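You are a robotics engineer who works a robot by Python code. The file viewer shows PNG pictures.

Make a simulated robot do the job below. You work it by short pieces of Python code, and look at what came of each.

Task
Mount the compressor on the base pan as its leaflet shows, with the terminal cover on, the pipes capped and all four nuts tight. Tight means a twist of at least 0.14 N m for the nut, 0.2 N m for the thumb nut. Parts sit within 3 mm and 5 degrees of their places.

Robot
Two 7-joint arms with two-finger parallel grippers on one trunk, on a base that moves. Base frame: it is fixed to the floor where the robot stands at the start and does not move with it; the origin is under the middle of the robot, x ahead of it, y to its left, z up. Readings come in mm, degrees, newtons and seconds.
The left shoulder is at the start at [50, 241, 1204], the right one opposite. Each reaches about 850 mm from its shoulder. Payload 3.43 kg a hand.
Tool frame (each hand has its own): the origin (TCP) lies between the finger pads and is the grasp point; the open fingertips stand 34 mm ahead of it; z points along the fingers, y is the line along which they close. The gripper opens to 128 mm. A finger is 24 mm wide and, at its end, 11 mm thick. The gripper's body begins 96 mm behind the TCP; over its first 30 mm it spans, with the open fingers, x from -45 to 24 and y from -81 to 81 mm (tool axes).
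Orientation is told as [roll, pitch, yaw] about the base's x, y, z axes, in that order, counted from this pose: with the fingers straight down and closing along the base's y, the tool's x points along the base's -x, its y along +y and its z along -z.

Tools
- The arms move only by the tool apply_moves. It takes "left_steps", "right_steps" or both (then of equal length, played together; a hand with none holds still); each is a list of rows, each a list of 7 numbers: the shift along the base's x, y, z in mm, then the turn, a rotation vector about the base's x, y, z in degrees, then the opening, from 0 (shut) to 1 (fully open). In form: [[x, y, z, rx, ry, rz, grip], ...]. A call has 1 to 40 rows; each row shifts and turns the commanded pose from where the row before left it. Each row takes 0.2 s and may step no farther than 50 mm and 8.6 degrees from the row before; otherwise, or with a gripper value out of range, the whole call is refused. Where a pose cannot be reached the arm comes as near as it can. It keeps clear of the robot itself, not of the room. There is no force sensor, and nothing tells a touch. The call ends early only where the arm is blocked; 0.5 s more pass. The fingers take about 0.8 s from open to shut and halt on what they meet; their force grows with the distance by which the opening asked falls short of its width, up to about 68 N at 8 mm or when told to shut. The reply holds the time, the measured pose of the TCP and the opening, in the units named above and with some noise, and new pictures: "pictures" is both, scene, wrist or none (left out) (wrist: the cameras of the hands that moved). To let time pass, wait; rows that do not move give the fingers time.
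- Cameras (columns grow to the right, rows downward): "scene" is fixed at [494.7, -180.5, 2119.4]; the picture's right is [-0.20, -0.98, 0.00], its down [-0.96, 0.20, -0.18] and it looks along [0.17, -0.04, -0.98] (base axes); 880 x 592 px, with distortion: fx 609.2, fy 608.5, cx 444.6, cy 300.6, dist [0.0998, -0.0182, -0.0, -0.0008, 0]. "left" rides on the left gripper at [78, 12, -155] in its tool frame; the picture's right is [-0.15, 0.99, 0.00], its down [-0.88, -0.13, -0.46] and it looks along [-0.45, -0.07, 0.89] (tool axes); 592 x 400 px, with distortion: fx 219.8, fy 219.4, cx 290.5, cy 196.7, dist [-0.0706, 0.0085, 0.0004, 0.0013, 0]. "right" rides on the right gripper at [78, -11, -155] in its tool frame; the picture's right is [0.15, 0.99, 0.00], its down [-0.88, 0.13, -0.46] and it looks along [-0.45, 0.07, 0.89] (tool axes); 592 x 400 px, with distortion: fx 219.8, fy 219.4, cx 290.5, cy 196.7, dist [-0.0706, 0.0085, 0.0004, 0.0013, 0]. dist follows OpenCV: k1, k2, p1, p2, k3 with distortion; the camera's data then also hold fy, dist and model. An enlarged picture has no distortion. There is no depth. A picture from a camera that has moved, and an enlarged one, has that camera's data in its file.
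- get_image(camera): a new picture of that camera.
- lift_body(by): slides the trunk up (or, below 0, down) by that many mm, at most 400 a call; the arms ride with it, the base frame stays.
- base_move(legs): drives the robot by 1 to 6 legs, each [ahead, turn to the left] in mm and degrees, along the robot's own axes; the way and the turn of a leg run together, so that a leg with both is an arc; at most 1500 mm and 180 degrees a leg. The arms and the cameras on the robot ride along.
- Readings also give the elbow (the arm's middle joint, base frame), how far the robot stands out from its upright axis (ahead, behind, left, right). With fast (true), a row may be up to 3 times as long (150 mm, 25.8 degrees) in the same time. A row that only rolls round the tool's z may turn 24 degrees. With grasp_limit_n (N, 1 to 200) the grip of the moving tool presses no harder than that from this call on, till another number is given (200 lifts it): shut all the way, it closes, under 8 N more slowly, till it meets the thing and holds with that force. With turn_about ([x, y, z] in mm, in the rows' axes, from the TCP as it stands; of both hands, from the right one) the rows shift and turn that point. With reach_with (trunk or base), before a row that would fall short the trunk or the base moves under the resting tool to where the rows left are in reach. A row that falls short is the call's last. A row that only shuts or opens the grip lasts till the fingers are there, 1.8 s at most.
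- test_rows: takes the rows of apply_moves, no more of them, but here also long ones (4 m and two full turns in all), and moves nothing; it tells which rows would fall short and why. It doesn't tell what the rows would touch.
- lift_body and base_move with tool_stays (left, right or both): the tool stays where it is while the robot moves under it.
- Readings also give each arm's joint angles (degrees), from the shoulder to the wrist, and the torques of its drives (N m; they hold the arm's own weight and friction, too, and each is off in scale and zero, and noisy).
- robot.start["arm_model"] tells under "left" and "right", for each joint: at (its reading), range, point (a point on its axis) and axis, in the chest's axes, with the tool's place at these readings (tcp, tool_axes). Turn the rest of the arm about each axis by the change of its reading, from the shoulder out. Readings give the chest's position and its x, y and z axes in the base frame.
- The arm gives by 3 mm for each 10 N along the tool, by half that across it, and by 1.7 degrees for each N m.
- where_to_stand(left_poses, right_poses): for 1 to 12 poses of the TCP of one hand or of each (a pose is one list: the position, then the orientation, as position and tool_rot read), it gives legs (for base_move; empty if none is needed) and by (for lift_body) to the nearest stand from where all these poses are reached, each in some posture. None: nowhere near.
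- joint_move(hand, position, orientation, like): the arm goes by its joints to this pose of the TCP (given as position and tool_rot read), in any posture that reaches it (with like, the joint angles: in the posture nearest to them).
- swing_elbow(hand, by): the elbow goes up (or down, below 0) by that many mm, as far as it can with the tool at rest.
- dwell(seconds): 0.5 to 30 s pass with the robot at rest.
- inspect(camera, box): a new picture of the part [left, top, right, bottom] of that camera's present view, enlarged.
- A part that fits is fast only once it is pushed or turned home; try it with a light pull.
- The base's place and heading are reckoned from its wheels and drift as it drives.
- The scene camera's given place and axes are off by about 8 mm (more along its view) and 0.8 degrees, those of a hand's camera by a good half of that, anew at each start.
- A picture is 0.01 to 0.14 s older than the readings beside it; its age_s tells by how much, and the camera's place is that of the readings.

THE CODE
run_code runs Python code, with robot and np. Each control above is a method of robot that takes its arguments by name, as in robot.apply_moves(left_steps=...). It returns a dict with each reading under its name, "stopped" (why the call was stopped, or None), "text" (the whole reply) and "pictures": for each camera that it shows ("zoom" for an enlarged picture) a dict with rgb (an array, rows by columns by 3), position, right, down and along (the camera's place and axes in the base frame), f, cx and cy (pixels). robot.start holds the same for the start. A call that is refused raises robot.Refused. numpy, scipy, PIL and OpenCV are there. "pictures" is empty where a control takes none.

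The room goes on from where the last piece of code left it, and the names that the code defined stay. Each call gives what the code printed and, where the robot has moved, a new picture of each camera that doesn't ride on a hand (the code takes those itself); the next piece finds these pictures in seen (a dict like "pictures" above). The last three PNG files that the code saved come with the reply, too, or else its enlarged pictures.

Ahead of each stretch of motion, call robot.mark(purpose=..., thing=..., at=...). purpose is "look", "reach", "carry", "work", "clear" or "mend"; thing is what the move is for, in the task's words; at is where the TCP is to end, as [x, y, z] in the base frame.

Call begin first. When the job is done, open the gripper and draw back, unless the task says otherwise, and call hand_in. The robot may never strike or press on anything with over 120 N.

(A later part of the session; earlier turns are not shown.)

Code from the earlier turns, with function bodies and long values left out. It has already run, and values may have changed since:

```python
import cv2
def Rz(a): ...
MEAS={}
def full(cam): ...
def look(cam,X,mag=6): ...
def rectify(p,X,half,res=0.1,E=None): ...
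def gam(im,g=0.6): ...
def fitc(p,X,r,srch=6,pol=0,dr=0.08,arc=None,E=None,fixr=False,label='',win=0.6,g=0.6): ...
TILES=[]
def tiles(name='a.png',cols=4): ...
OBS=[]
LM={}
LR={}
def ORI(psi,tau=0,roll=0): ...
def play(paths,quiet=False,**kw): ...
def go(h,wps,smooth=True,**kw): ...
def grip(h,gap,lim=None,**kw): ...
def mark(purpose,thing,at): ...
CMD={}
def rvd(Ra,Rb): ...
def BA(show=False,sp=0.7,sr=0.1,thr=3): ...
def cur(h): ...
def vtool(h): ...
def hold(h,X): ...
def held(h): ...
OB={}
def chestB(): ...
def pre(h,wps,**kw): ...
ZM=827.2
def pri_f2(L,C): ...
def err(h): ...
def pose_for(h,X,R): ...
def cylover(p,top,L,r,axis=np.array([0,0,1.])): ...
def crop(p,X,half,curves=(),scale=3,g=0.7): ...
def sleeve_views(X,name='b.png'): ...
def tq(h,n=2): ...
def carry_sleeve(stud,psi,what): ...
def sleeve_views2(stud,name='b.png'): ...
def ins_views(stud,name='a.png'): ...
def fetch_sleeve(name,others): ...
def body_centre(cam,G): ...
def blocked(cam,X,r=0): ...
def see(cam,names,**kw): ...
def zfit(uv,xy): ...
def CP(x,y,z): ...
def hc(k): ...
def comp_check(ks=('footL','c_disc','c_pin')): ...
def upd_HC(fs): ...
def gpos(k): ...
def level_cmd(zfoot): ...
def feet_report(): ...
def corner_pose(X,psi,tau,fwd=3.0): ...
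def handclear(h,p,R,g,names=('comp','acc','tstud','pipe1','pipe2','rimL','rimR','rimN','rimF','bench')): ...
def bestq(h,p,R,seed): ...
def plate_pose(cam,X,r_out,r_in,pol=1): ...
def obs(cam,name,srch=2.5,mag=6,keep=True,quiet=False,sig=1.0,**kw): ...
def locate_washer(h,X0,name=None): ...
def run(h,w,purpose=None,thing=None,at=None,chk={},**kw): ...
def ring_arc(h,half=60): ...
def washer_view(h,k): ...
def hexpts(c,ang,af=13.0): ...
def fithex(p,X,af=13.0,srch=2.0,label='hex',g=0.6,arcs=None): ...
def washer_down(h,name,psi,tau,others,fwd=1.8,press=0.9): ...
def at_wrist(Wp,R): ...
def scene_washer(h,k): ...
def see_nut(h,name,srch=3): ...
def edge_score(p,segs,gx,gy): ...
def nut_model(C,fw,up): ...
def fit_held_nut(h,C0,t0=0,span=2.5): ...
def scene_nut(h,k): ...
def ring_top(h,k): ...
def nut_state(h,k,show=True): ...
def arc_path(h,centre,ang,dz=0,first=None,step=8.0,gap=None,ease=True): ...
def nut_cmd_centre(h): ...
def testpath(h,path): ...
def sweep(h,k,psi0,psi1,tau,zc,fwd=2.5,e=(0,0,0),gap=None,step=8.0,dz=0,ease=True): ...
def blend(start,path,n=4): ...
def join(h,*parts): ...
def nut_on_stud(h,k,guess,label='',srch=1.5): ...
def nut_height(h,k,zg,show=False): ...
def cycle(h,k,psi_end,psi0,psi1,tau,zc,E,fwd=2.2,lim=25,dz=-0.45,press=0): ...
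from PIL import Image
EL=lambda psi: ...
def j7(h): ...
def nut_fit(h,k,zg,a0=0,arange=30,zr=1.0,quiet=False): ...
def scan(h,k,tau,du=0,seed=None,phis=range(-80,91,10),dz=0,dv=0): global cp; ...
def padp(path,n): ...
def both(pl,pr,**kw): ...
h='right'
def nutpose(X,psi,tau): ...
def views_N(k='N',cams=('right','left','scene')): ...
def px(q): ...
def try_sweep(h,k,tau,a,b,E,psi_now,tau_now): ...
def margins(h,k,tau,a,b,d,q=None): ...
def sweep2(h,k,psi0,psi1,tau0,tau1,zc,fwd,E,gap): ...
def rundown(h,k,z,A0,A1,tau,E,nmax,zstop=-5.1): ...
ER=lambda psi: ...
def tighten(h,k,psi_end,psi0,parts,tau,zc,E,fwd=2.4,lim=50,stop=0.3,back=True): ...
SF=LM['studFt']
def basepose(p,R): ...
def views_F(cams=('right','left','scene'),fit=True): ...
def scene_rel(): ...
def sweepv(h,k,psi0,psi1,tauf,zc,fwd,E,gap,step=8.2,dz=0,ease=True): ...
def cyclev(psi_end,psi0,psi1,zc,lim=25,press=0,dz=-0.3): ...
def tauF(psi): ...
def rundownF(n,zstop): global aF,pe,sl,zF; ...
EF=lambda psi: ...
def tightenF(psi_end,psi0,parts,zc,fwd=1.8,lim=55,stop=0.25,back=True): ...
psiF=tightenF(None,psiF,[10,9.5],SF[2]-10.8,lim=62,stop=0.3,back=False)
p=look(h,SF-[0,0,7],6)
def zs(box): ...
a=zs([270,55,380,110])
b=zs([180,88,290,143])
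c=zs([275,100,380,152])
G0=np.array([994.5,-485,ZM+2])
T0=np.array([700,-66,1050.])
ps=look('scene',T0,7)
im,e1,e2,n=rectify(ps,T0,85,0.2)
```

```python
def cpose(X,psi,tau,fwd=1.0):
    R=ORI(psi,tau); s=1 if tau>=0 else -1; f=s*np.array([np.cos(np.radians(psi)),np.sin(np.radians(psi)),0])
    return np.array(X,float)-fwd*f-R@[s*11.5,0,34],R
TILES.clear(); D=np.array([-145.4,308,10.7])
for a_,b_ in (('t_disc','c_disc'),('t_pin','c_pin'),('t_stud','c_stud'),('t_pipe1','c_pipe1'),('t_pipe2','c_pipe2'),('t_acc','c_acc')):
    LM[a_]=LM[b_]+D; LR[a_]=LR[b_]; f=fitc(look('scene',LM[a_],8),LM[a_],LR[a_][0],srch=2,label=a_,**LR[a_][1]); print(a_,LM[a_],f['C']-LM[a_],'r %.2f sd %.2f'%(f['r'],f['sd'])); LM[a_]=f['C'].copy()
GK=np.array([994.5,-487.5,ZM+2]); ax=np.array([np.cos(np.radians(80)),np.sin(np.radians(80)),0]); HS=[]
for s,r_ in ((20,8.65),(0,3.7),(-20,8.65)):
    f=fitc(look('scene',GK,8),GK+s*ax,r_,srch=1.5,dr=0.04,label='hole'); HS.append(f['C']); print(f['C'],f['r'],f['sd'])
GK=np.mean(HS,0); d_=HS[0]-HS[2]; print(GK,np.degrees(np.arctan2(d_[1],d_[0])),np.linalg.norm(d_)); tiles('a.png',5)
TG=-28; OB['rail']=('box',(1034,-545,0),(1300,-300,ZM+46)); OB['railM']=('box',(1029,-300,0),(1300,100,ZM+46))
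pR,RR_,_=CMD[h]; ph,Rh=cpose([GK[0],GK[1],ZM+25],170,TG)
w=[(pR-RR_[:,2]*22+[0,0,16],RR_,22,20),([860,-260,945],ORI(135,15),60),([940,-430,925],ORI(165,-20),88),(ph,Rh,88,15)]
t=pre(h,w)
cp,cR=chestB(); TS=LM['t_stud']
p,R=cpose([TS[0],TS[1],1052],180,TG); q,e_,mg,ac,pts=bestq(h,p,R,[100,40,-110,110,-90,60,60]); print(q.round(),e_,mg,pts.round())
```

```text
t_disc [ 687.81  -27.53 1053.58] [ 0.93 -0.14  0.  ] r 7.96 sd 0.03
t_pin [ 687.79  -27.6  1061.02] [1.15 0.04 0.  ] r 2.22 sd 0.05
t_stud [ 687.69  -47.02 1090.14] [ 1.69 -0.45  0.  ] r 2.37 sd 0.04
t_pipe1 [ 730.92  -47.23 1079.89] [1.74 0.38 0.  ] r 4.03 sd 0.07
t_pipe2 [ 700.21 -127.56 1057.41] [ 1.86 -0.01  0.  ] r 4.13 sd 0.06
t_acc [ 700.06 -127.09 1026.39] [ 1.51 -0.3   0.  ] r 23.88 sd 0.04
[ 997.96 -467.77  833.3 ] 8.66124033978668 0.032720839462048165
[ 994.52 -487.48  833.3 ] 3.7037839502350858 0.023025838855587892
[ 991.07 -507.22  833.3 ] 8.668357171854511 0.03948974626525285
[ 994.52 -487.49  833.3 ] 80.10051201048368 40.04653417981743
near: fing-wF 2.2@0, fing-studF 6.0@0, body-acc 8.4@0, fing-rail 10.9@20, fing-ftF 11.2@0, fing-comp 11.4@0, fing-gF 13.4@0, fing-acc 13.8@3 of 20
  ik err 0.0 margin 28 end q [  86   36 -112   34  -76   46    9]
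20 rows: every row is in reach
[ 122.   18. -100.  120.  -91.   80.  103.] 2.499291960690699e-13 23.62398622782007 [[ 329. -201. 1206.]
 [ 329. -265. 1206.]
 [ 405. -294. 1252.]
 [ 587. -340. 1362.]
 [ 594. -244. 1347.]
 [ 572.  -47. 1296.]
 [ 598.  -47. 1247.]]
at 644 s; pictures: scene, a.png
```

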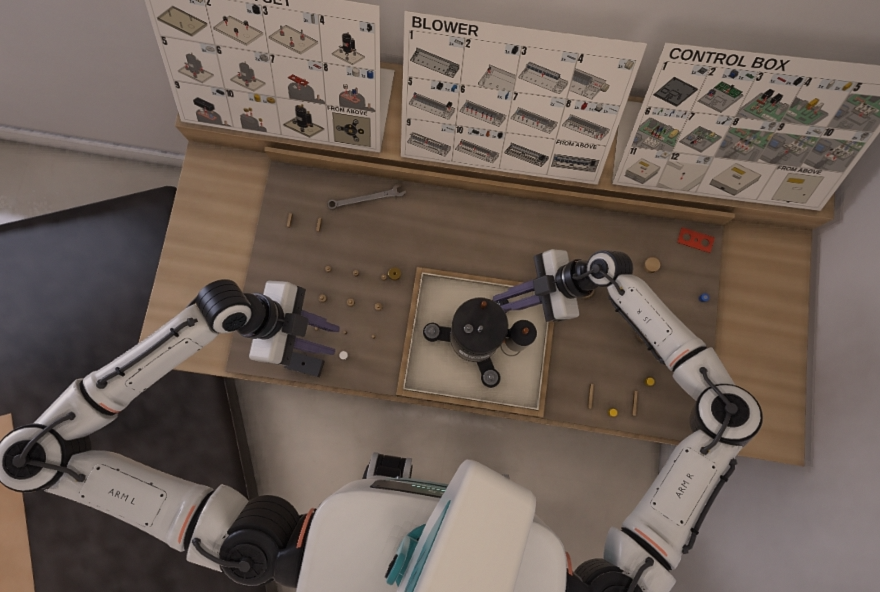

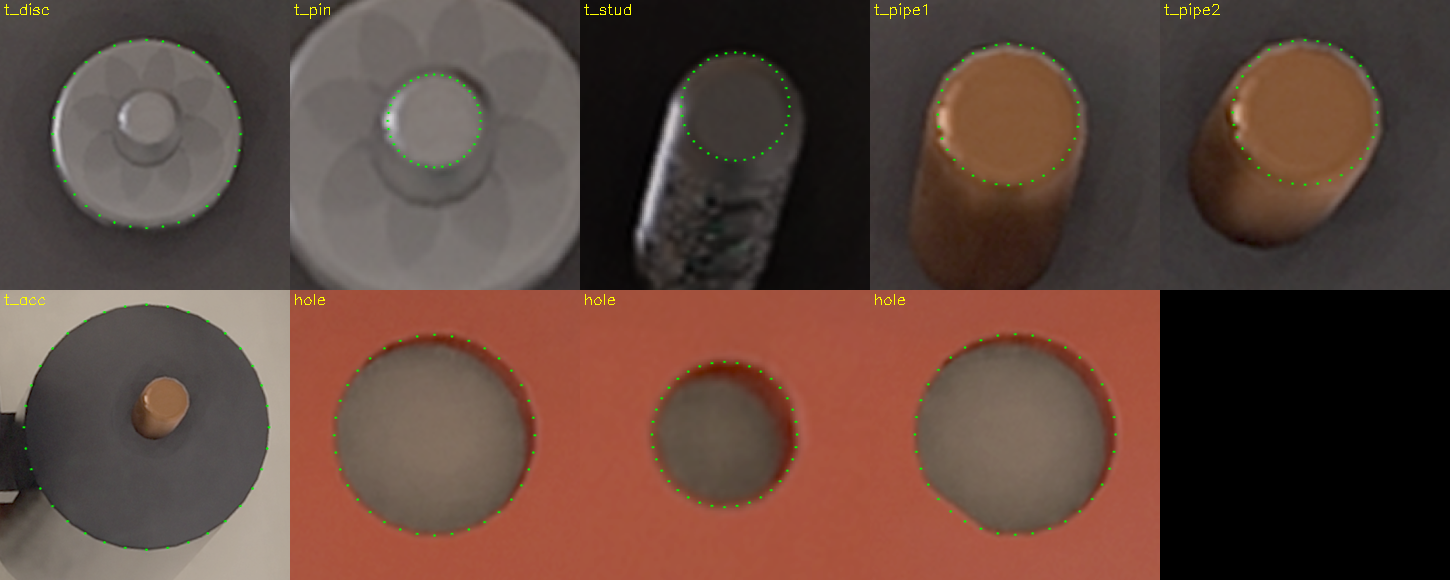

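```python
mark('clear','nut on the far stud',w[0][0]); play({h:join(h,22)},quiet=True,grasp_limit_n=200)
run(h,w,'reach','gasket',cpose([GK[0],GK[1],ZM],170,TG)[0])
TILES.clear()
for nm,X,r_ in (('gk1',HS[0],8.66),('gk0',HS[1],3.7),('gk2',HS[2],8.66)):
    LM[nm]=X.copy(); LR[nm]=(r_,dict(dr=0.03)); obs('scene',nm,quiet=True); TILES.pop(); obs(h,nm,srch=3.5)
BA(); print([LM[k] for k in ('gk1','gk0','gk2')],err(h)); tp,tR=vtool(h); print('corner',Rz(10)@(tp+tR@[-11.5,0,34]-LM['gk0']))
p=look('scene',SF-[0,0,6],8); TILES.append(cv2.resize(crop(p,SF-[0,0,6],90,[],4,0.6),(290,290),interpolation=cv2.INTER_AREA))
tiles('a.png'); Image.fromarray(full(h)['rgb']).save('b.png')
```

```text
near: fing-wF 2.2@0, fing-studF 6.0@0, body-acc 8.4@0, fing-rail 10.9@20, fing-ftF 11.2@0, fing-comp 11.4@0, fing-gF 13.4@0, fing-acc 13.8@3 of 20
  ik err 0.0 margin 28 end q [  86   36 -112   35  -76   46    9]
20 rows: every row is in reach
right tcp [ 988.23 -485.77  891.1 ] tip [1003.84 -488.58  861.02] rpy [ -0.1  27.8 169.6] gap 88.0 | meas-cmd [ 0.42  0.54 -0.62] [ 0.12  0.18 -0.35] q [  86   36 -112   35  -76   46   10] chest z 1203.4
331 scene gk1 d [-2.48 -2.75] r 8.59 sd 0.21 n 46 w 14 REJECTED
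331 right gk1 d [-0.53 -0.01] r 8.56 sd 0.03 n 90 w 89 
332 scene gk0 d [ 2.5  -0.68] r 3.83 sd 0.21 n 75 w 2 REJECTED
332 right gk0 d [-0.59 -0.03] r 3.57 sd 0.02 n 90 w 114 
333 scene gk2 d [ 2.17 -1.32] r 8.59 sd 0.17 n 41 w 2 REJECTED
333 right gk2 d [-0.56  0.01] r 8.56 sd 0.04 n 90 w 82 
BA rms 0.24 n 320 
[array([ 997.42, -467.78,  833.27]), array([ 993.94, -487.51,  833.28]), array([ 990.51, -507.21,  833.29])] [-0.85 -0.42 -1.61]
corner [-1.44 -0.46 21.37]
at 650 s; pictures: scene, a.png, b.png
```

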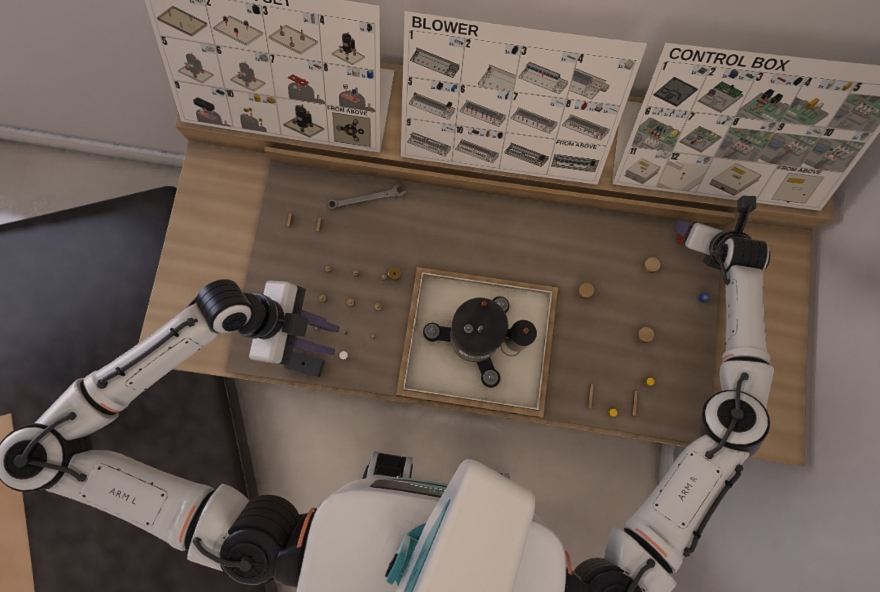

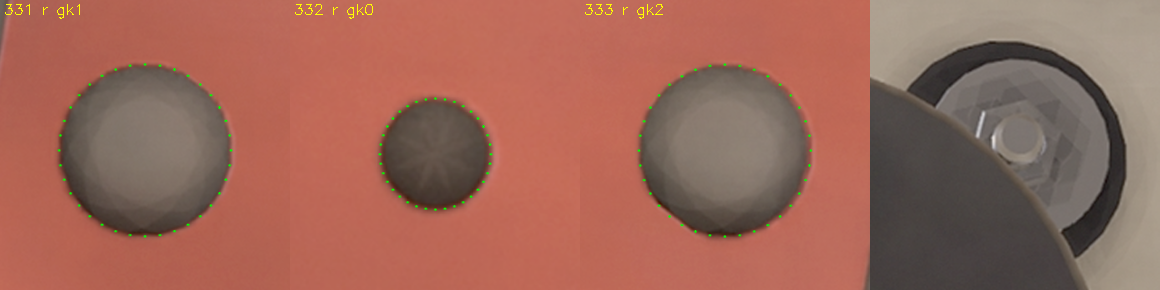

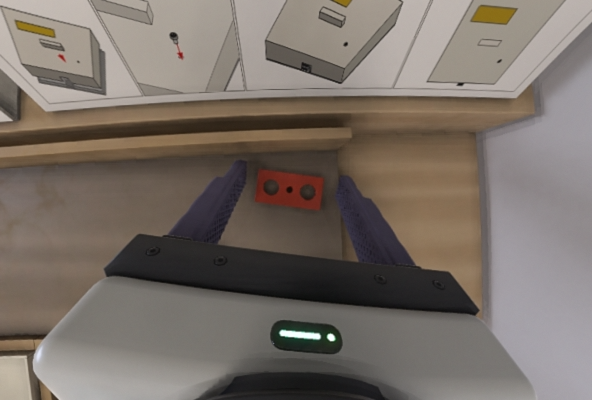

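```python
GK=LM['gk0'].copy(); pw,Rw=cpose([GK[0],GK[1],ZM-0.8],170.3,TG,1.0); e=err(h)
w=[(pw-e+[0,0,5],Rw,80,10),(pw-e,None,None,3)]; run(h,w,'reach','gasket',pw,grasp_limit_n=200); print(tq(h))
TILES.clear(); see(h,['gk1','gk0','gk2']); BA(); tp,tR=vtool(h); print('corner',Rz(10)@(tp+tR@[-11.5,0,34]-LM['gk0']),err(h),np.linalg.norm(LM['gk1']-LM['gk2']))
p=look(h,GK,3); Image.fromarray(gam(p['rgb'],0.7)).save('a.png')
```

```text
near: fing-bench 0.8@6, fing-rail 11.6@5 of 6
  ik err 0.0 margin 28 end q [  83   34 -111   30  -74   44    6]
6 rows: every row is in reach
right tcp [ 986.47 -485.03  867.1 ] tip [1002.37 -487.69  837.16] rpy [ -0.2  28.3 170.1] gap 79.9 | meas-cmd [-1.6   0.91 -0.42] [ 0.12 -0.33 -0.11] q [  83   34 -111   32  -75   44    7] chest z 1203.4
[array([16.73,  1.61,  4.2 , -2.85, -0.04, -0.43, -0.01]), array([15.6 ,  1.28,  3.94, -3.26,  0.02, -0.4 , -0.06])]
BA rms 0.24 n 323 
corner [-0.5  -0.77 -9.4 ] [-0.68 -0.75  0.09] 38.662279468753404
at 651 s; pictures: scene, a.png
```

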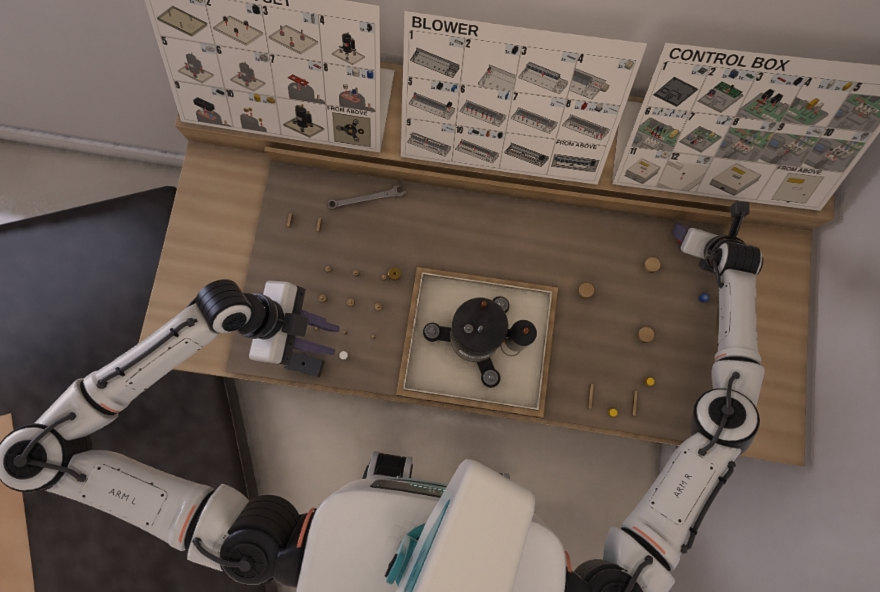

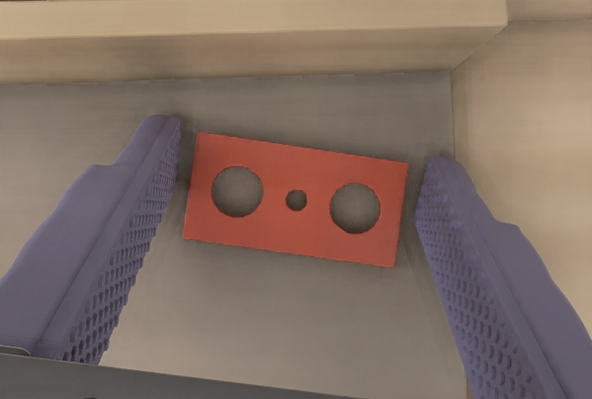

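```python
OBS[:]=[o for o in OBS if not o['name'].startswith('gk')]
for k in ('gk0','gk1','gk2'): LM.pop(k)
BA(); grip(h,0,lim=18); print(tq(h,1))
def gasket_fit(cam,X,axis,show=True):
    p=look(cam,X,4 if cam!='scene' else 8); out=[]
    for s,r_ in ((20,8.58),(0,3.6),(-20,8.58)):
        f=fitc(p,X+s*axis,r_,srch=2.5,dr=0.04,label='hole'); out.append(f)
        if not show: TILES.pop()
    d_=out[0]['C']-out[2]['C']; C=0.5*(out[0]['C']+out[2]['C'])
    print('centre',C,'mid',out[1]['C']-C,'heading %.2f spacing %.2f'%(np.degrees(np.arctan2(d_[1],d_[0])),np.linalg.norm(d_)),['r %.2f sd %.2f'%(f['r'],f['sd']) for f in out]); return C,d_/np.linalg.norm(d_),p
TILES.clear(); C,ax,p=gasket_fit(h,np.r_[GK[:2],ZM+2],ax); hold(h,C); tp,tR=vtool(h); print('in tool',(C-tp)@tR)
im0=look(h,C,3)['rgb']
mark('carry','gasket onto the compressor',cpose([TS[0],TS[1],1050],180,TG)[0])
go(h,[(CMD[h][0]+[-6,1,14],None,None,8)])
C1,ax1,p=gasket_fit(h,held(h),ax); print(C1-held(h),MEAS[h][2]); tiles('a.png',3)
Image.fromarray(np.hstack([gam(im0,0.7),gam(look(h,held(h),3)['rgb'],0.7)])).save('b.png')
```

```text
BA rms 0.24 n 317 
right tcp [ 986.41 -485.16  867.  ] tip [1002.25 -487.86  837.04] rpy [ -0.1  28.2 170.1] gap 70.8 | meas-cmd [-1.66  0.79 -0.52] [ 0.05 -0.21 -0.15] q [  83   34 -111   31  -75   44    7] chest z 1203.4
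[array([15.46,  1.89,  3.07, -1.93, -0.06, -0.16, -0.01])]
centre [ 994.57 -487.96  833.3 ] mid [-0.05  0.05  0.  ] heading 80.08 spacing 40.17 ['r 8.65 sd 0.06', 'r 3.62 sd 0.04', 'r 8.65 sd 0.04']
in tool [-10.02  -0.51  33.2 ]
right tcp [ 983.27 -485.03  879.8 ] tip [ 998.94 -487.8   849.75] rpy [  0.1  27.9 170.2] gap 70.8 | meas-cmd [ 1.2  -0.08 -1.72] [-0.07  0.11 -0.15] q [  86   37 -113   37  -77   44   11] chest z 1203.4
centre [ 987.38 -486.46  845.7 ] mid [ 0.01 -0.01  0.  ] heading 80.30 spacing 39.88 ['r 8.51 sd 0.06', 'r 3.60 sd 0.04', 'r 8.43 sd 0.06']
[-0.1   0.04  0.  ] 70.8
at 654 s; pictures: scene, a.png, b.png
```

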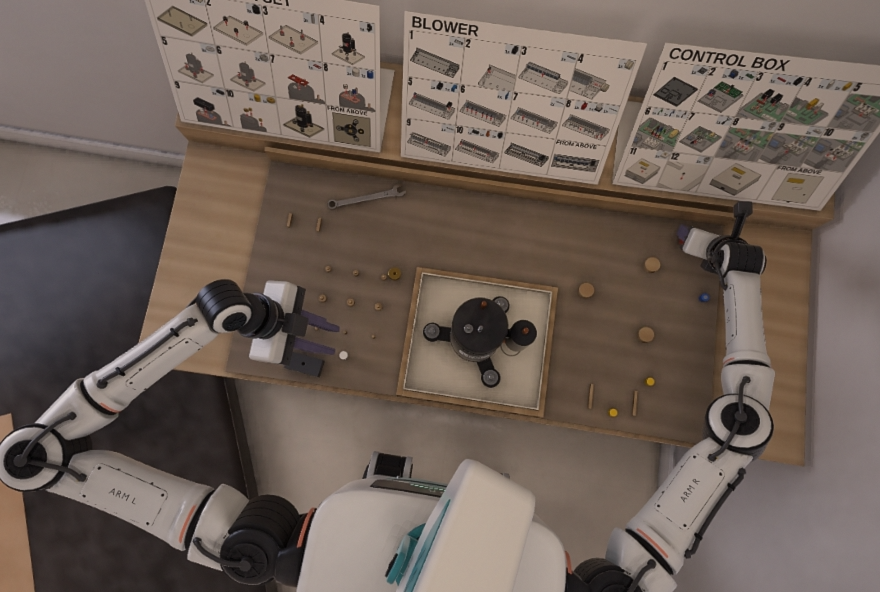

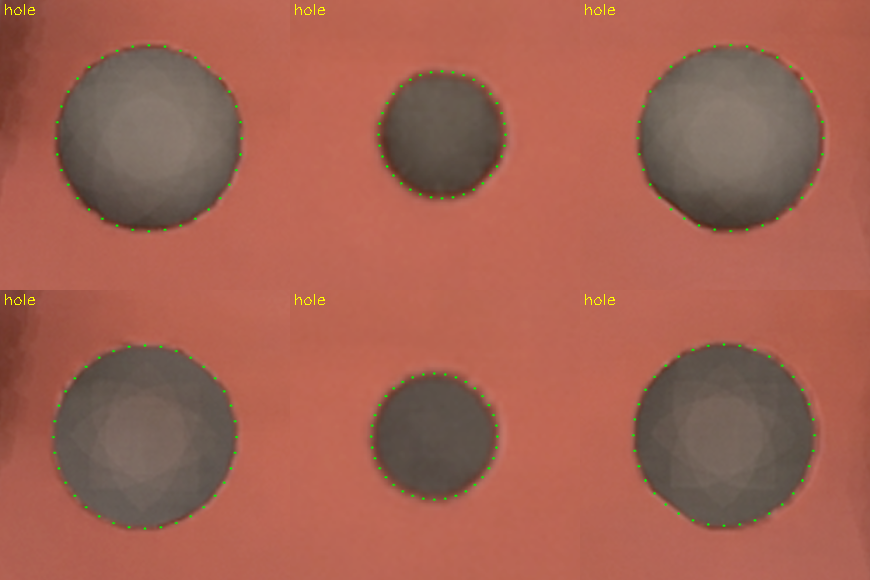

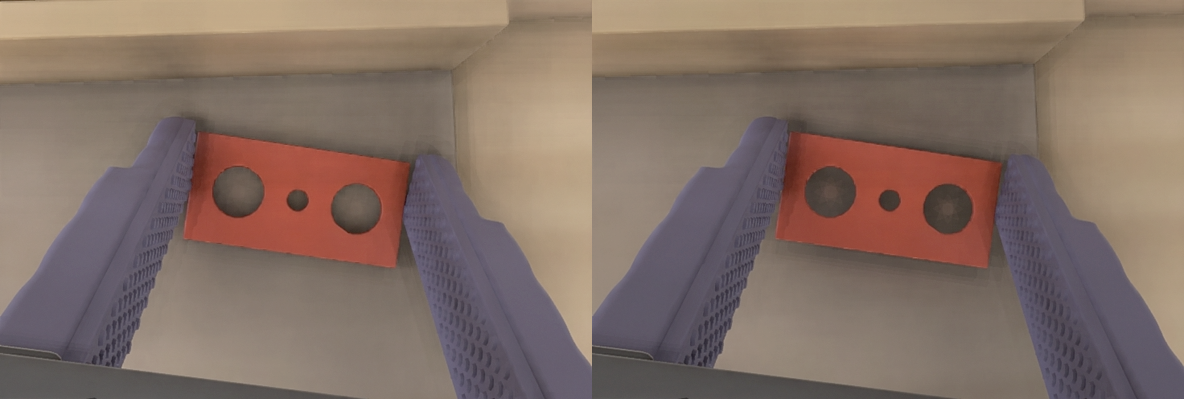

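```python
C=held(h); ims=[]
for s in (36,-36):
    p=look(h,C+s*ax,6); ims.append(cv2.resize(crop(p,C+s*ax,150,[],3,0.6),(450,450),interpolation=cv2.INTER_AREA))
ps=look('scene',C+30*ax,8); ims.append(cv2.resize(crop(ps,C+30*ax,130,[],3,0.6),(450,450),interpolation=cv2.INTER_AREA))
Image.fromarray(np.hstack(ims)).save('a.png')
im1=look(h,C,3)['rgb']
def redmask(im): f=im.astype(float); return np.clip((f[...,0]-f[...,1]-25)/25,0,1)
for im in (im0,im1):
    m=(redmask(im)>0.5).astype(np.uint8); cn=max(cv2.findContours(m,cv2.RETR_EXTERNAL,cv2.CHAIN_APPROX_NONE)[0],key=len); print(cv2.minAreaRect(cn),redmask(im).sum())
```

```text
((295.9236145019531, 199.4241485595703), (215.48956298828125, 109.122802734375), 7.920739650726318) 23627.120000000003
((296.181884765625, 199.84519958496094), (215.68861389160156, 109.39334869384766), 8.246320724487305) 26227.6
at 654 s; pictures: a.png
```

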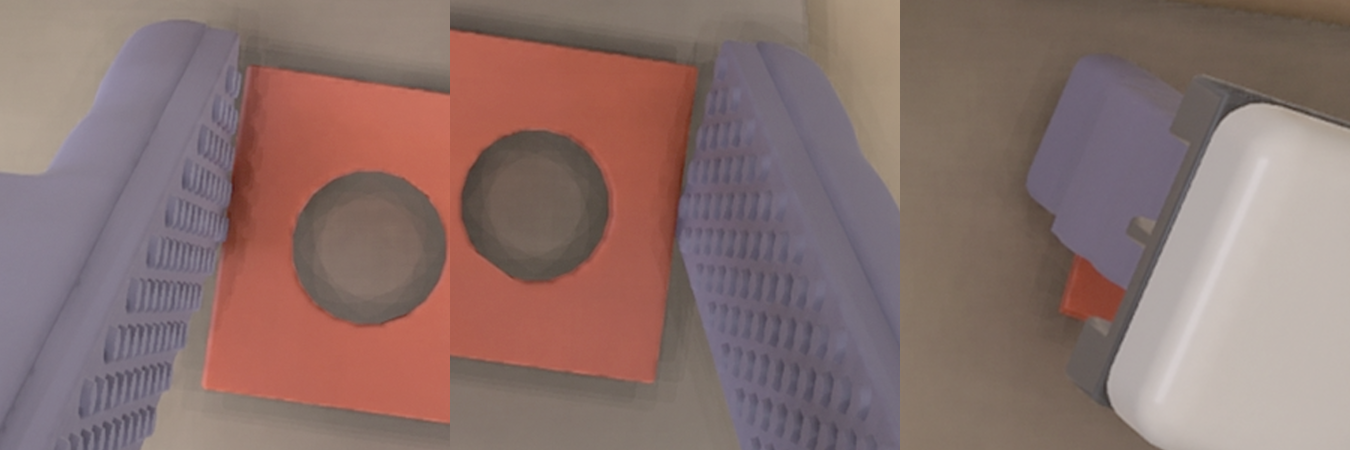

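```python
def hpose(X,psi,tau,e=None):
    R=ORI(psi,tau); return pose_for(h,X,R)-(err(h) if e is None else np.array(e)),R
e0=[-0.5,0,-1.2]; TS=LM['t_stud']
w=[(*hpose([930,-430,930],172,TG,e0),None,26),(*hpose([800,-230,1085],177,TG,e0),None,30),(*hpose([715,-90,1118],180.5,TG,e0),None,22),(*hpose([TS[0],TS[1],1100],180.8,TG,e0),None,10)]
run(h,w)
TILES.clear(); Image.fromarray(full(h)['rgb']).save('b.png')
p=look(h,held(h),3); Image.fromarray(gam(p['rgb'],0.7)).save('a.png')
```

```text
near: fing-bench 14.8@0, fing-rail 18.4@0, fing-tstud 22.6@26 of 29
  ik err 0.0 margin 25 end q [ 134   18 -103  117  -80   76   95]
29 rows: every row is in reach
right tcp [ 682.47  -49.48 1135.6 ] tip [ 698.43  -49.28 1105.58] rpy [  -0.1   28.  -179.5] gap 70.7 | meas-cmd [-0.67 -1.4   0.38] [ 0.09  0.   -0.25] q [ 135   18 -104  117  -79   75   95] chest z 1203.2
at 660 s; pictures: scene, b.png, a.png
```

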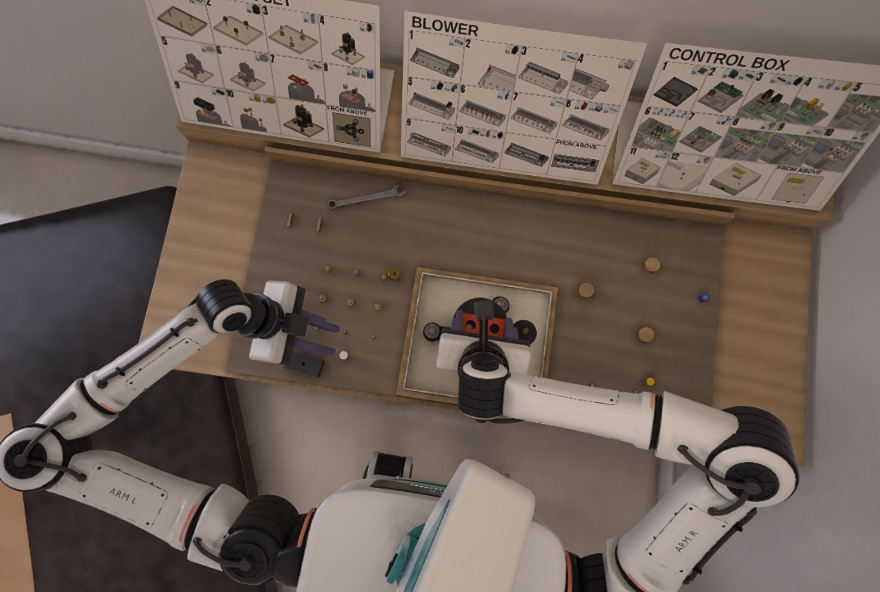

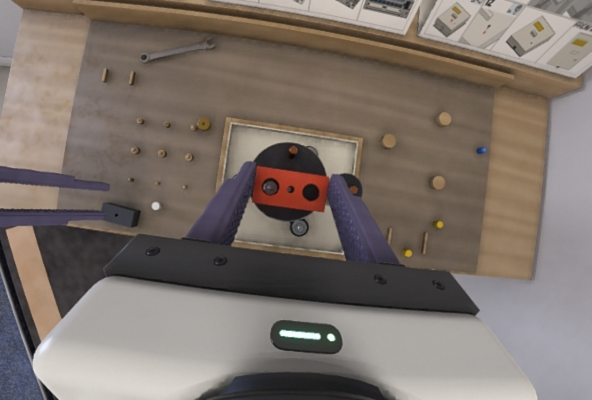

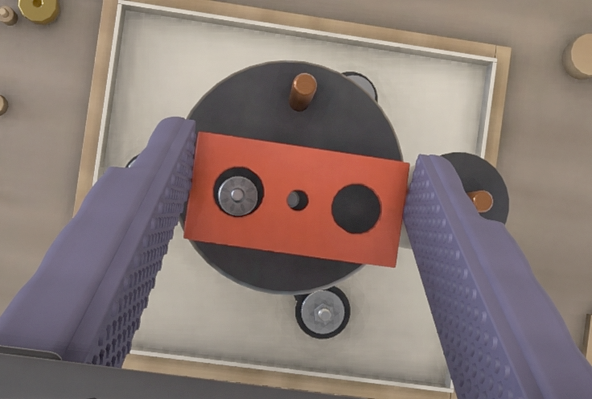

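```python
TILES.clear()
see(h,['thumb','white','cap1','cap2','studLt','studNt']); TILES.clear(); BA()
ax=np.array([0,1.,0])
def gk_rel(feat=('t_stud','t_disc','t_pin','t_pipe1')):
    TILES.clear(); C,ax_,p=gasket_fit(h,held(h),ax,show=False); hold(h,C); out={}
    p6=look(h,C,6)
    for k in feat:
        f=fitc(p6,LM[k],LR[k][0],srch=2.5,label=k,**LR[k][1]); out[k]=f; print(k,f['C'],'d',f['C']-LM[k],'r %.2f sd %.2f'%(f['r'],f['sd']))
    return C,ax_,out
C,ax_,o=gk_rel(); print('gasket-stud',C-o['t_stud']['C'],'hole1-disc',C+20*ax_-o['t_disc']['C'],err(h)); print(cur(h)[0])
tiles('a.png'); Image.fromarray(gam(look(h,C,6)['rgb'],0.6)).save('b.png')
```

```text
cap1 hidden
studLt hidden
BA rms 0.24 n 321 
centre [ 687.73  -49.35 1101.21] mid [0.02 0.02 0.  ] heading 90.50 spacing 39.92 ['r 8.46 sd 0.04', 'r 3.59 sd 0.04', 'r 8.41 sd 0.04']
t_stud [ 688.2   -48.34 1090.14] d [-1.17 -0.87  0.  ] r 2.23 sd 0.08
t_disc [ 688.24  -27.81 1053.58] d [-0.5  -0.14  0.  ] r 7.99 sd 0.02
t_pin [ 688.35  -27.61 1061.02] d [-0.58 -0.05  0.  ] r 2.22 sd 0.02
t_pipe1 [ 731.9   -45.43 1079.89] d [-0.76  1.43  0.  ] r 3.69 sd 0.09
gasket-stud [-0.47 -1.01 11.07] hole1-disc [-0.68 -1.54 47.64] [-1.95 -1.88  0.03]
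[ 676.67  -36.93 1317.04]
at 660 s; pictures: a.png, b.png
```

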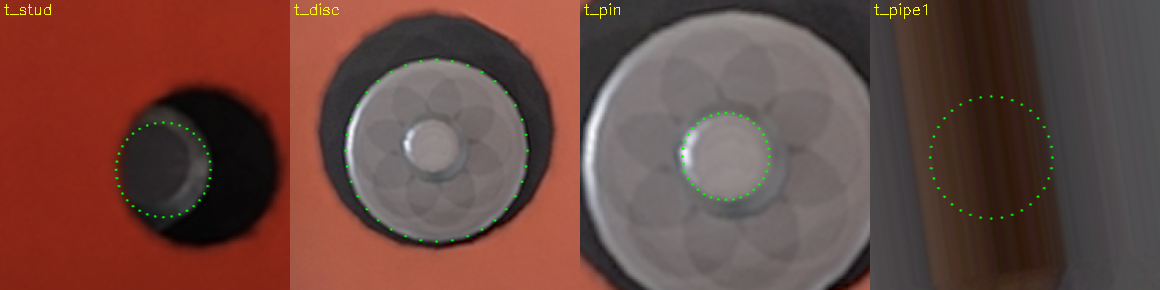

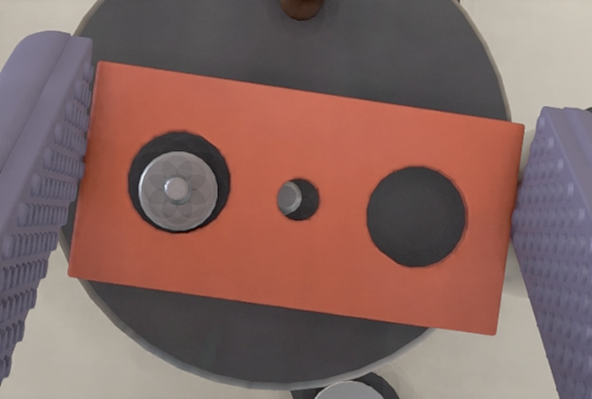

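```python
LM['t_stud']=np.array([688.3,-47.7,1090.1]); LM['t_disc']=o['t_disc']['C'].copy(); LM['t_pin']=o['t_pin']['C'].copy()
go(h,[(CMD[h][0]+[0.6,1.6,-7.5],None,None,3)])
see(h,['thumb','white','cap2','studNt']); TILES.clear(); BA()
C,ax_,o=gk_rel(('t_stud','t_disc')); print('gasket-stud',C-o['t_stud']['C'],'hole1-disc',C+20*ax_-o['t_disc']['C'],err(h))
tiles('a.png'); Image.fromarray(gam(look(h,C,6)['rgb'],0.6)).save('b.png')
```

```text
right tcp [ 684.28  -47.43 1126.5 ] tip [ 700.13  -47.26 1096.42] rpy [   0.    27.8 -179.4] gap 70.7 | meas-cmd [ 0.54 -0.96 -1.22] [-0.   0.2 -0.2] q [ 134   17 -105  117  -80   74   96] chest z 1203.2
BA rms 0.24 n 325 
centre [ 690.03  -47.37 1092.79] mid [-0.03 -0.05  0.  ] heading 90.56 spacing 39.89 ['r 8.49 sd 0.05', 'r 3.60 sd 0.04', 'r 8.40 sd 0.05']
t_stud [ 688.79  -47.44 1090.1 ] d [0.49 0.26 0.  ] r 2.38 sd 0.04
t_disc [ 688.41  -27.83 1053.58] d [ 0.17 -0.02  0.  ] r 7.95 sd 0.02
gasket-stud [1.24 0.07 2.69] hole1-disc [ 1.42  0.46 39.21] [-0.16 -1.53 -0.9 ]
at 661 s; pictures: scene, a.png, b.png
```

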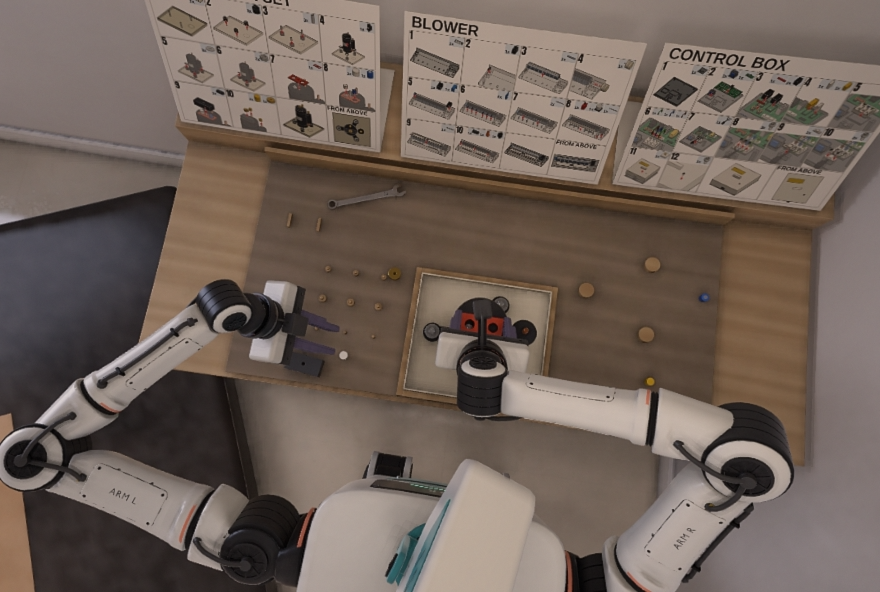

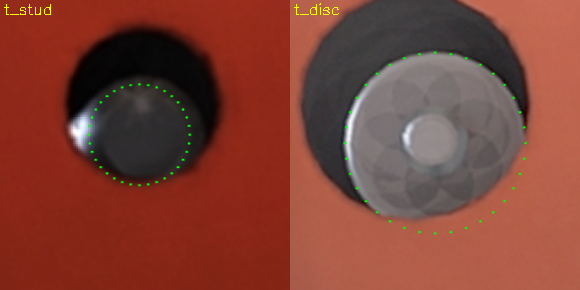

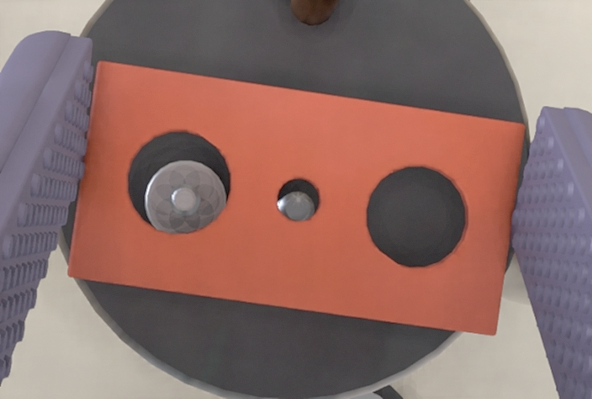

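```python
go(h,[(CMD[h][0]+[-1.3,-0.1,-0.5],None,None,2)])
see(h,['thumb','white','cap2','studNt']); TILES.clear(); BA()
C,ax_,o=gk_rel(('t_stud','t_disc')); print('gasket-stud',C-o['t_stud']['C'],'hole1-disc',C+20*ax_-o['t_disc']['C'],err(h))
tiles('a.png')
```

```text
right tcp [ 682.71  -45.77 1126.4 ] tip [ 698.57  -45.6  1096.32] rpy [   0.    27.8 -179.4] gap 70.7 | meas-cmd [ 0.27  0.81 -0.82] [-0.   0.2 -0.2] q [ 134   17 -105  117  -80   74   96] chest z 1203.2
BA rms 0.24 n 329 
centre [ 688.36  -46.53 1092.64] mid [ 0.02 -0.09  0.  ] heading 90.60 spacing 39.89 ['r 8.50 sd 0.04', 'r 3.61 sd 0.04', 'r 8.40 sd 0.04']
t_stud [ 689.47  -47.76 1090.1 ] d [ 1.17 -0.06  0.  ] r 2.46 sd 0.04
t_disc [ 688.45  -27.85 1053.58] d [ 0.21 -0.04  0.  ] r 7.97 sd 0.02
gasket-stud [-1.11  1.23  2.54] hole1-disc [-0.29  1.32 39.06] [-0.53 -0.59 -0.58]
at 662 s; pictures: scene, a.png
```

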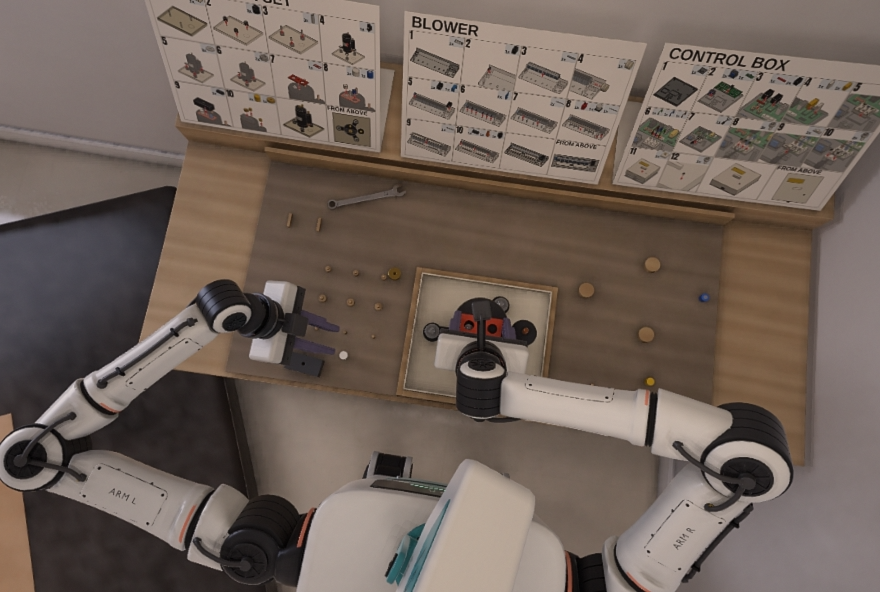

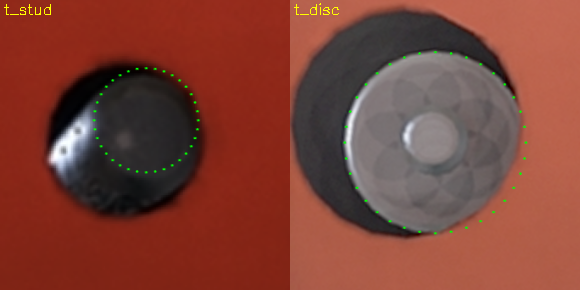

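```python
p0=CMD[h][0]; go(h,[(p0+[0.2,-0.8,-1.0],None,None,1.2),(p0+[0.2,-0.8,-8],None,None,2.5)])
see(h,['thumb','white','cap2','studNt']); TILES.clear(); BA()
C,ax_,o=gk_rel(('t_stud','t_disc')); print('gasket-stud',C-o['t_stud']['C'],'hole1-disc',C+20*ax_-o['t_disc']['C'],err(h),tq(h))
tiles('a.png'); Image.fromarray(gam(look(h,C,6)['rgb'],0.6)).save('b.png')
```

```text
right tcp [ 682.04  -47.72 1118.9 ] tip [ 698.    -47.61 1088.88] rpy [   0.1   28.  -179.4] gap 70.7 | meas-cmd [-0.6  -0.34 -0.32] [-0.09 -0.   -0.25] q [ 134   17 -106  118  -81   73   97] chest z 1203.2
BA rms 0.24 n 333 
centre [ 688.94  -47.31 1084.55] mid [-0.39 -0.22  0.  ] heading 90.55 spacing 39.88 ['r 8.48 sd 0.04', 'r 3.43 sd 0.10', 'r 8.39 sd 0.04']
t_stud [ 688.77  -47.43 1090.1 ] d [0.47 0.27 0.  ] r 1.94 sd 0.02
t_disc [ 688.52  -27.59 1053.58] d [0.28 0.22 0.  ] r 7.94 sd 0.02
gasket-stud [ 0.17  0.12 -5.55] hole1-disc [ 0.23  0.27 30.98] [-0.16 -0.56 -0.69] [array([10.53,  2.82,  5.81, -4.8 , -0.4 ,  0.01,  0.01]), array([ 9.78,  2.29,  5.61, -4.73, -0.42, -0.02,  0.  ])]
at 664 s; pictures: scene, a.png, b.png
```

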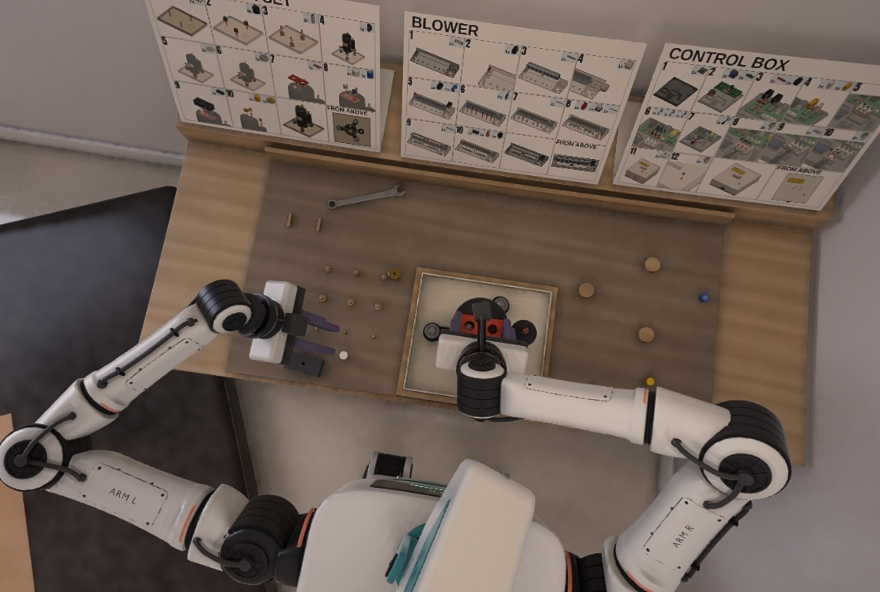

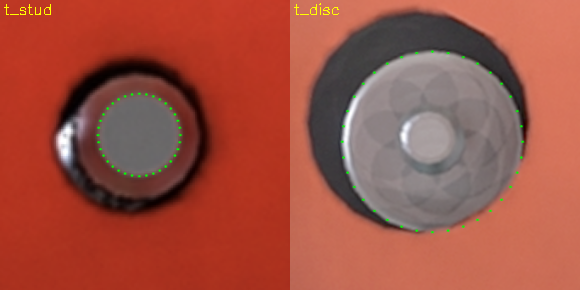

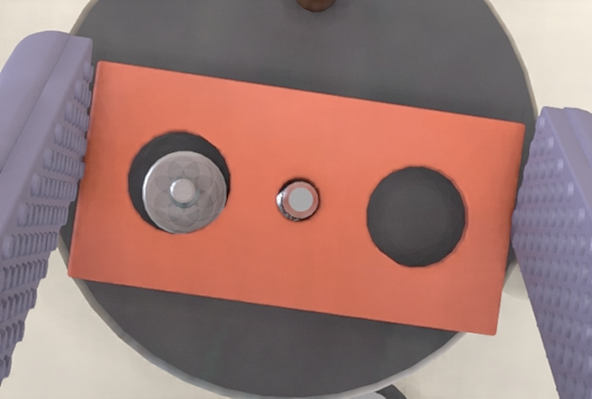

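```python
p0=CMD[h][0]; dz=1057.6-held(h)[2]; go(h,[(p0+[-0.1,-0.1,dz],None,None,6)])
see(h,['thumb','white','cap2','studNt']); TILES.clear(); BA()
C,ax_,o=gk_rel(('t_stud','t_disc')); print('gasket-stud',C-o['t_stud']['C'],'hole1-disc',C+20*ax_-o['t_disc']['C'],err(h),tq(h))
tiles('a.png'); Image.fromarray(gam(look(h,C,6)['rgb'],0.6)).save('b.png')
```

```text
right tcp [ 681.88  -47.56 1092.7 ] tip [ 697.78  -47.34 1062.65] rpy [  -0.1   27.9 -179.4] gap 70.7 | meas-cmd [-0.66 -0.09  0.44] [ 0.09  0.1  -0.15] q [ 132   16 -108  120  -85   71  101] chest z 1203.2
BA rms 0.24 n 337 
centre [ 687.98  -47.38 1057.41] mid [ 2.31 -1.81  0.  ] heading 90.45 spacing 39.97 ['r 8.54 sd 0.04', 'r 3.59 sd 0.06', 'r 8.39 sd 0.06']
t_stud [ 688.96  -47.18 1090.1 ] d [0.66 0.52 0.  ] r 2.39 sd 0.04
t_disc [ 688.2   -27.54 1053.58] d [-0.04  0.27  0.  ] r 7.95 sd 0.04
gasket-stud [ -0.97  -0.2  -32.69] hole1-disc [-0.37  0.16  3.83] [-1.08 -0.53 -0.92] [array([ 9.78,  2.29,  5.61, -4.73, -0.42, -0.02,  0.  ]), array([10.06,  2.47,  5.67, -4.38, -0.42, -0.01, -0.01])]
at 665 s; pictures: scene, a.png, b.png
```

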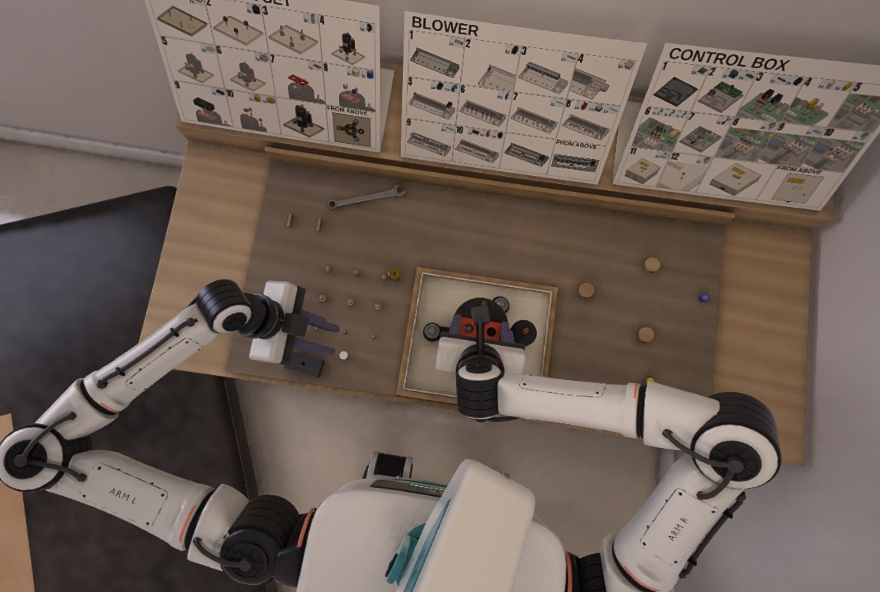

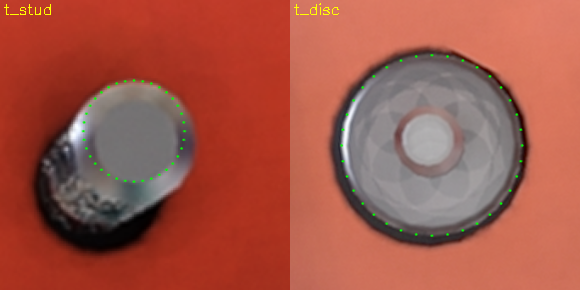

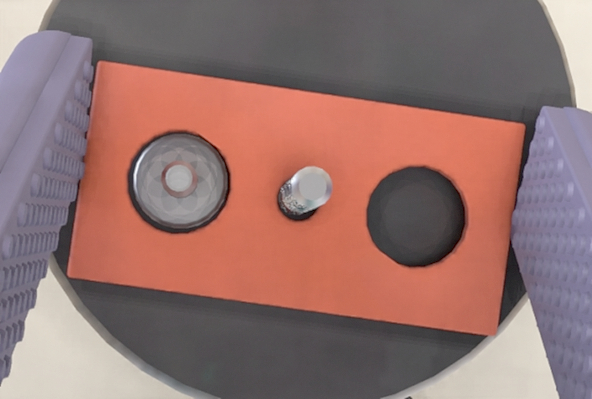

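```python
p0=CMD[h][0]; go(h,[(p0+[0.25,-0.05,-6.3],None,None,2)])
see(h,['thumb','white','cap2','studNt']); TILES.clear(); BA()
C,ax_,o=gk_rel(('t_disc',)); print('hole1-disc',C+20*ax_-o['t_disc']['C'],err(h),tq(h))
Image.fromarray(gam(look(h,C,6)['rgb'],0.6)).save('b.png')
p=look('left',LM['t_stud']-[0,0,30],6); Image.fromarray(gam(p['rgb'],0.6)).save('a.png')
```

```text
right tcp [ 683.13  -47.21 1085.4 ] tip [ 699.04  -46.98 1055.35] rpy [  -0.1   27.9 -179.4] gap 70.7 | meas-cmd [ 0.34  0.31 -0.56] [ 0.09  0.1  -0.15] q [ 131   15 -108  120  -86   71  102] chest z 1203.2
BA rms 0.24 n 341 
centre [ 689.11  -47.34 1051.35] mid [ 1.43 -2.57  0.  ] heading 90.30 spacing 40.32 ['r 8.48 sd 0.09', 'r 3.66 sd 0.04', 'r 8.58 sd 0.06']
t_disc [ 688.28  -27.61 1053.58] d [0.04 0.2  0.  ] r 7.82 sd 0.04
hole1-disc [ 0.73  0.27 -2.22] [-0.32 -0.39 -0.66] [array([10.06,  2.47,  5.67, -4.38, -0.42, -0.01, -0.01]), array([10.11,  2.36,  5.71, -4.78, -0.4 ,  0.  , -0.05])]
at 667 s; pictures: scene, b.png, a.png
```

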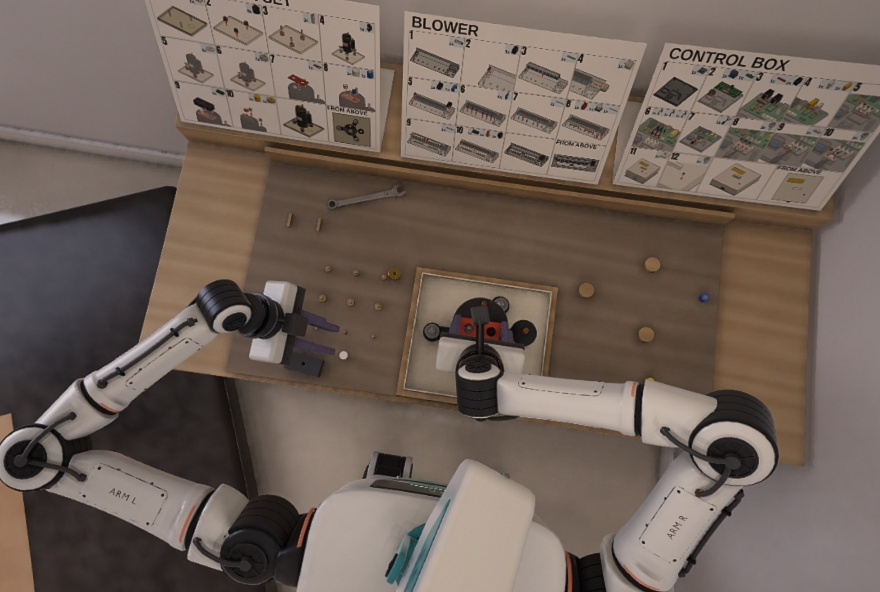

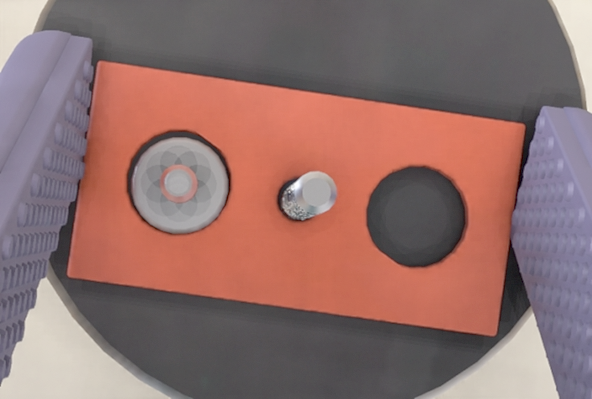

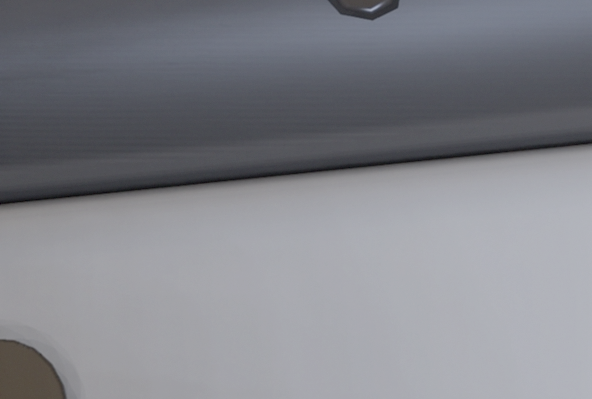

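```python
p0=CMD[h][0]; go(h,[(p0+[-0.3,0,-1.6],None,None,1.5)])
see(h,['thumb','white','cap2','studNt']); TILES.clear(); BA(); print(held(h),err(h),tq(h))
Image.fromarray(gam(look(h,held(h),6)['rgb'],0.6)).save('b.png')
```

```text
right tcp [ 681.94  -47.44 1084.1 ] tip [ 697.95  -47.33 1054.11] rpy [   0.1   28.1 -179.4] gap 70.7 | meas-cmd [-0.55  0.09 -0.26] [-0.09 -0.1  -0.25] q [ 131   15 -108  120  -87   71  102] chest z 1203.3
BA rms 0.24 n 345 
[ 688.55  -47.51 1049.41] [-0.56 -0.62 -1.03] [array([10.11,  2.36,  5.71, -4.78, -0.4 ,  0.  , -0.05]), array([ 9.79,  3.18,  5.42, -3.71, -0.31, -0.07,  0.  ])]
at 668 s; pictures: scene, b.png
```

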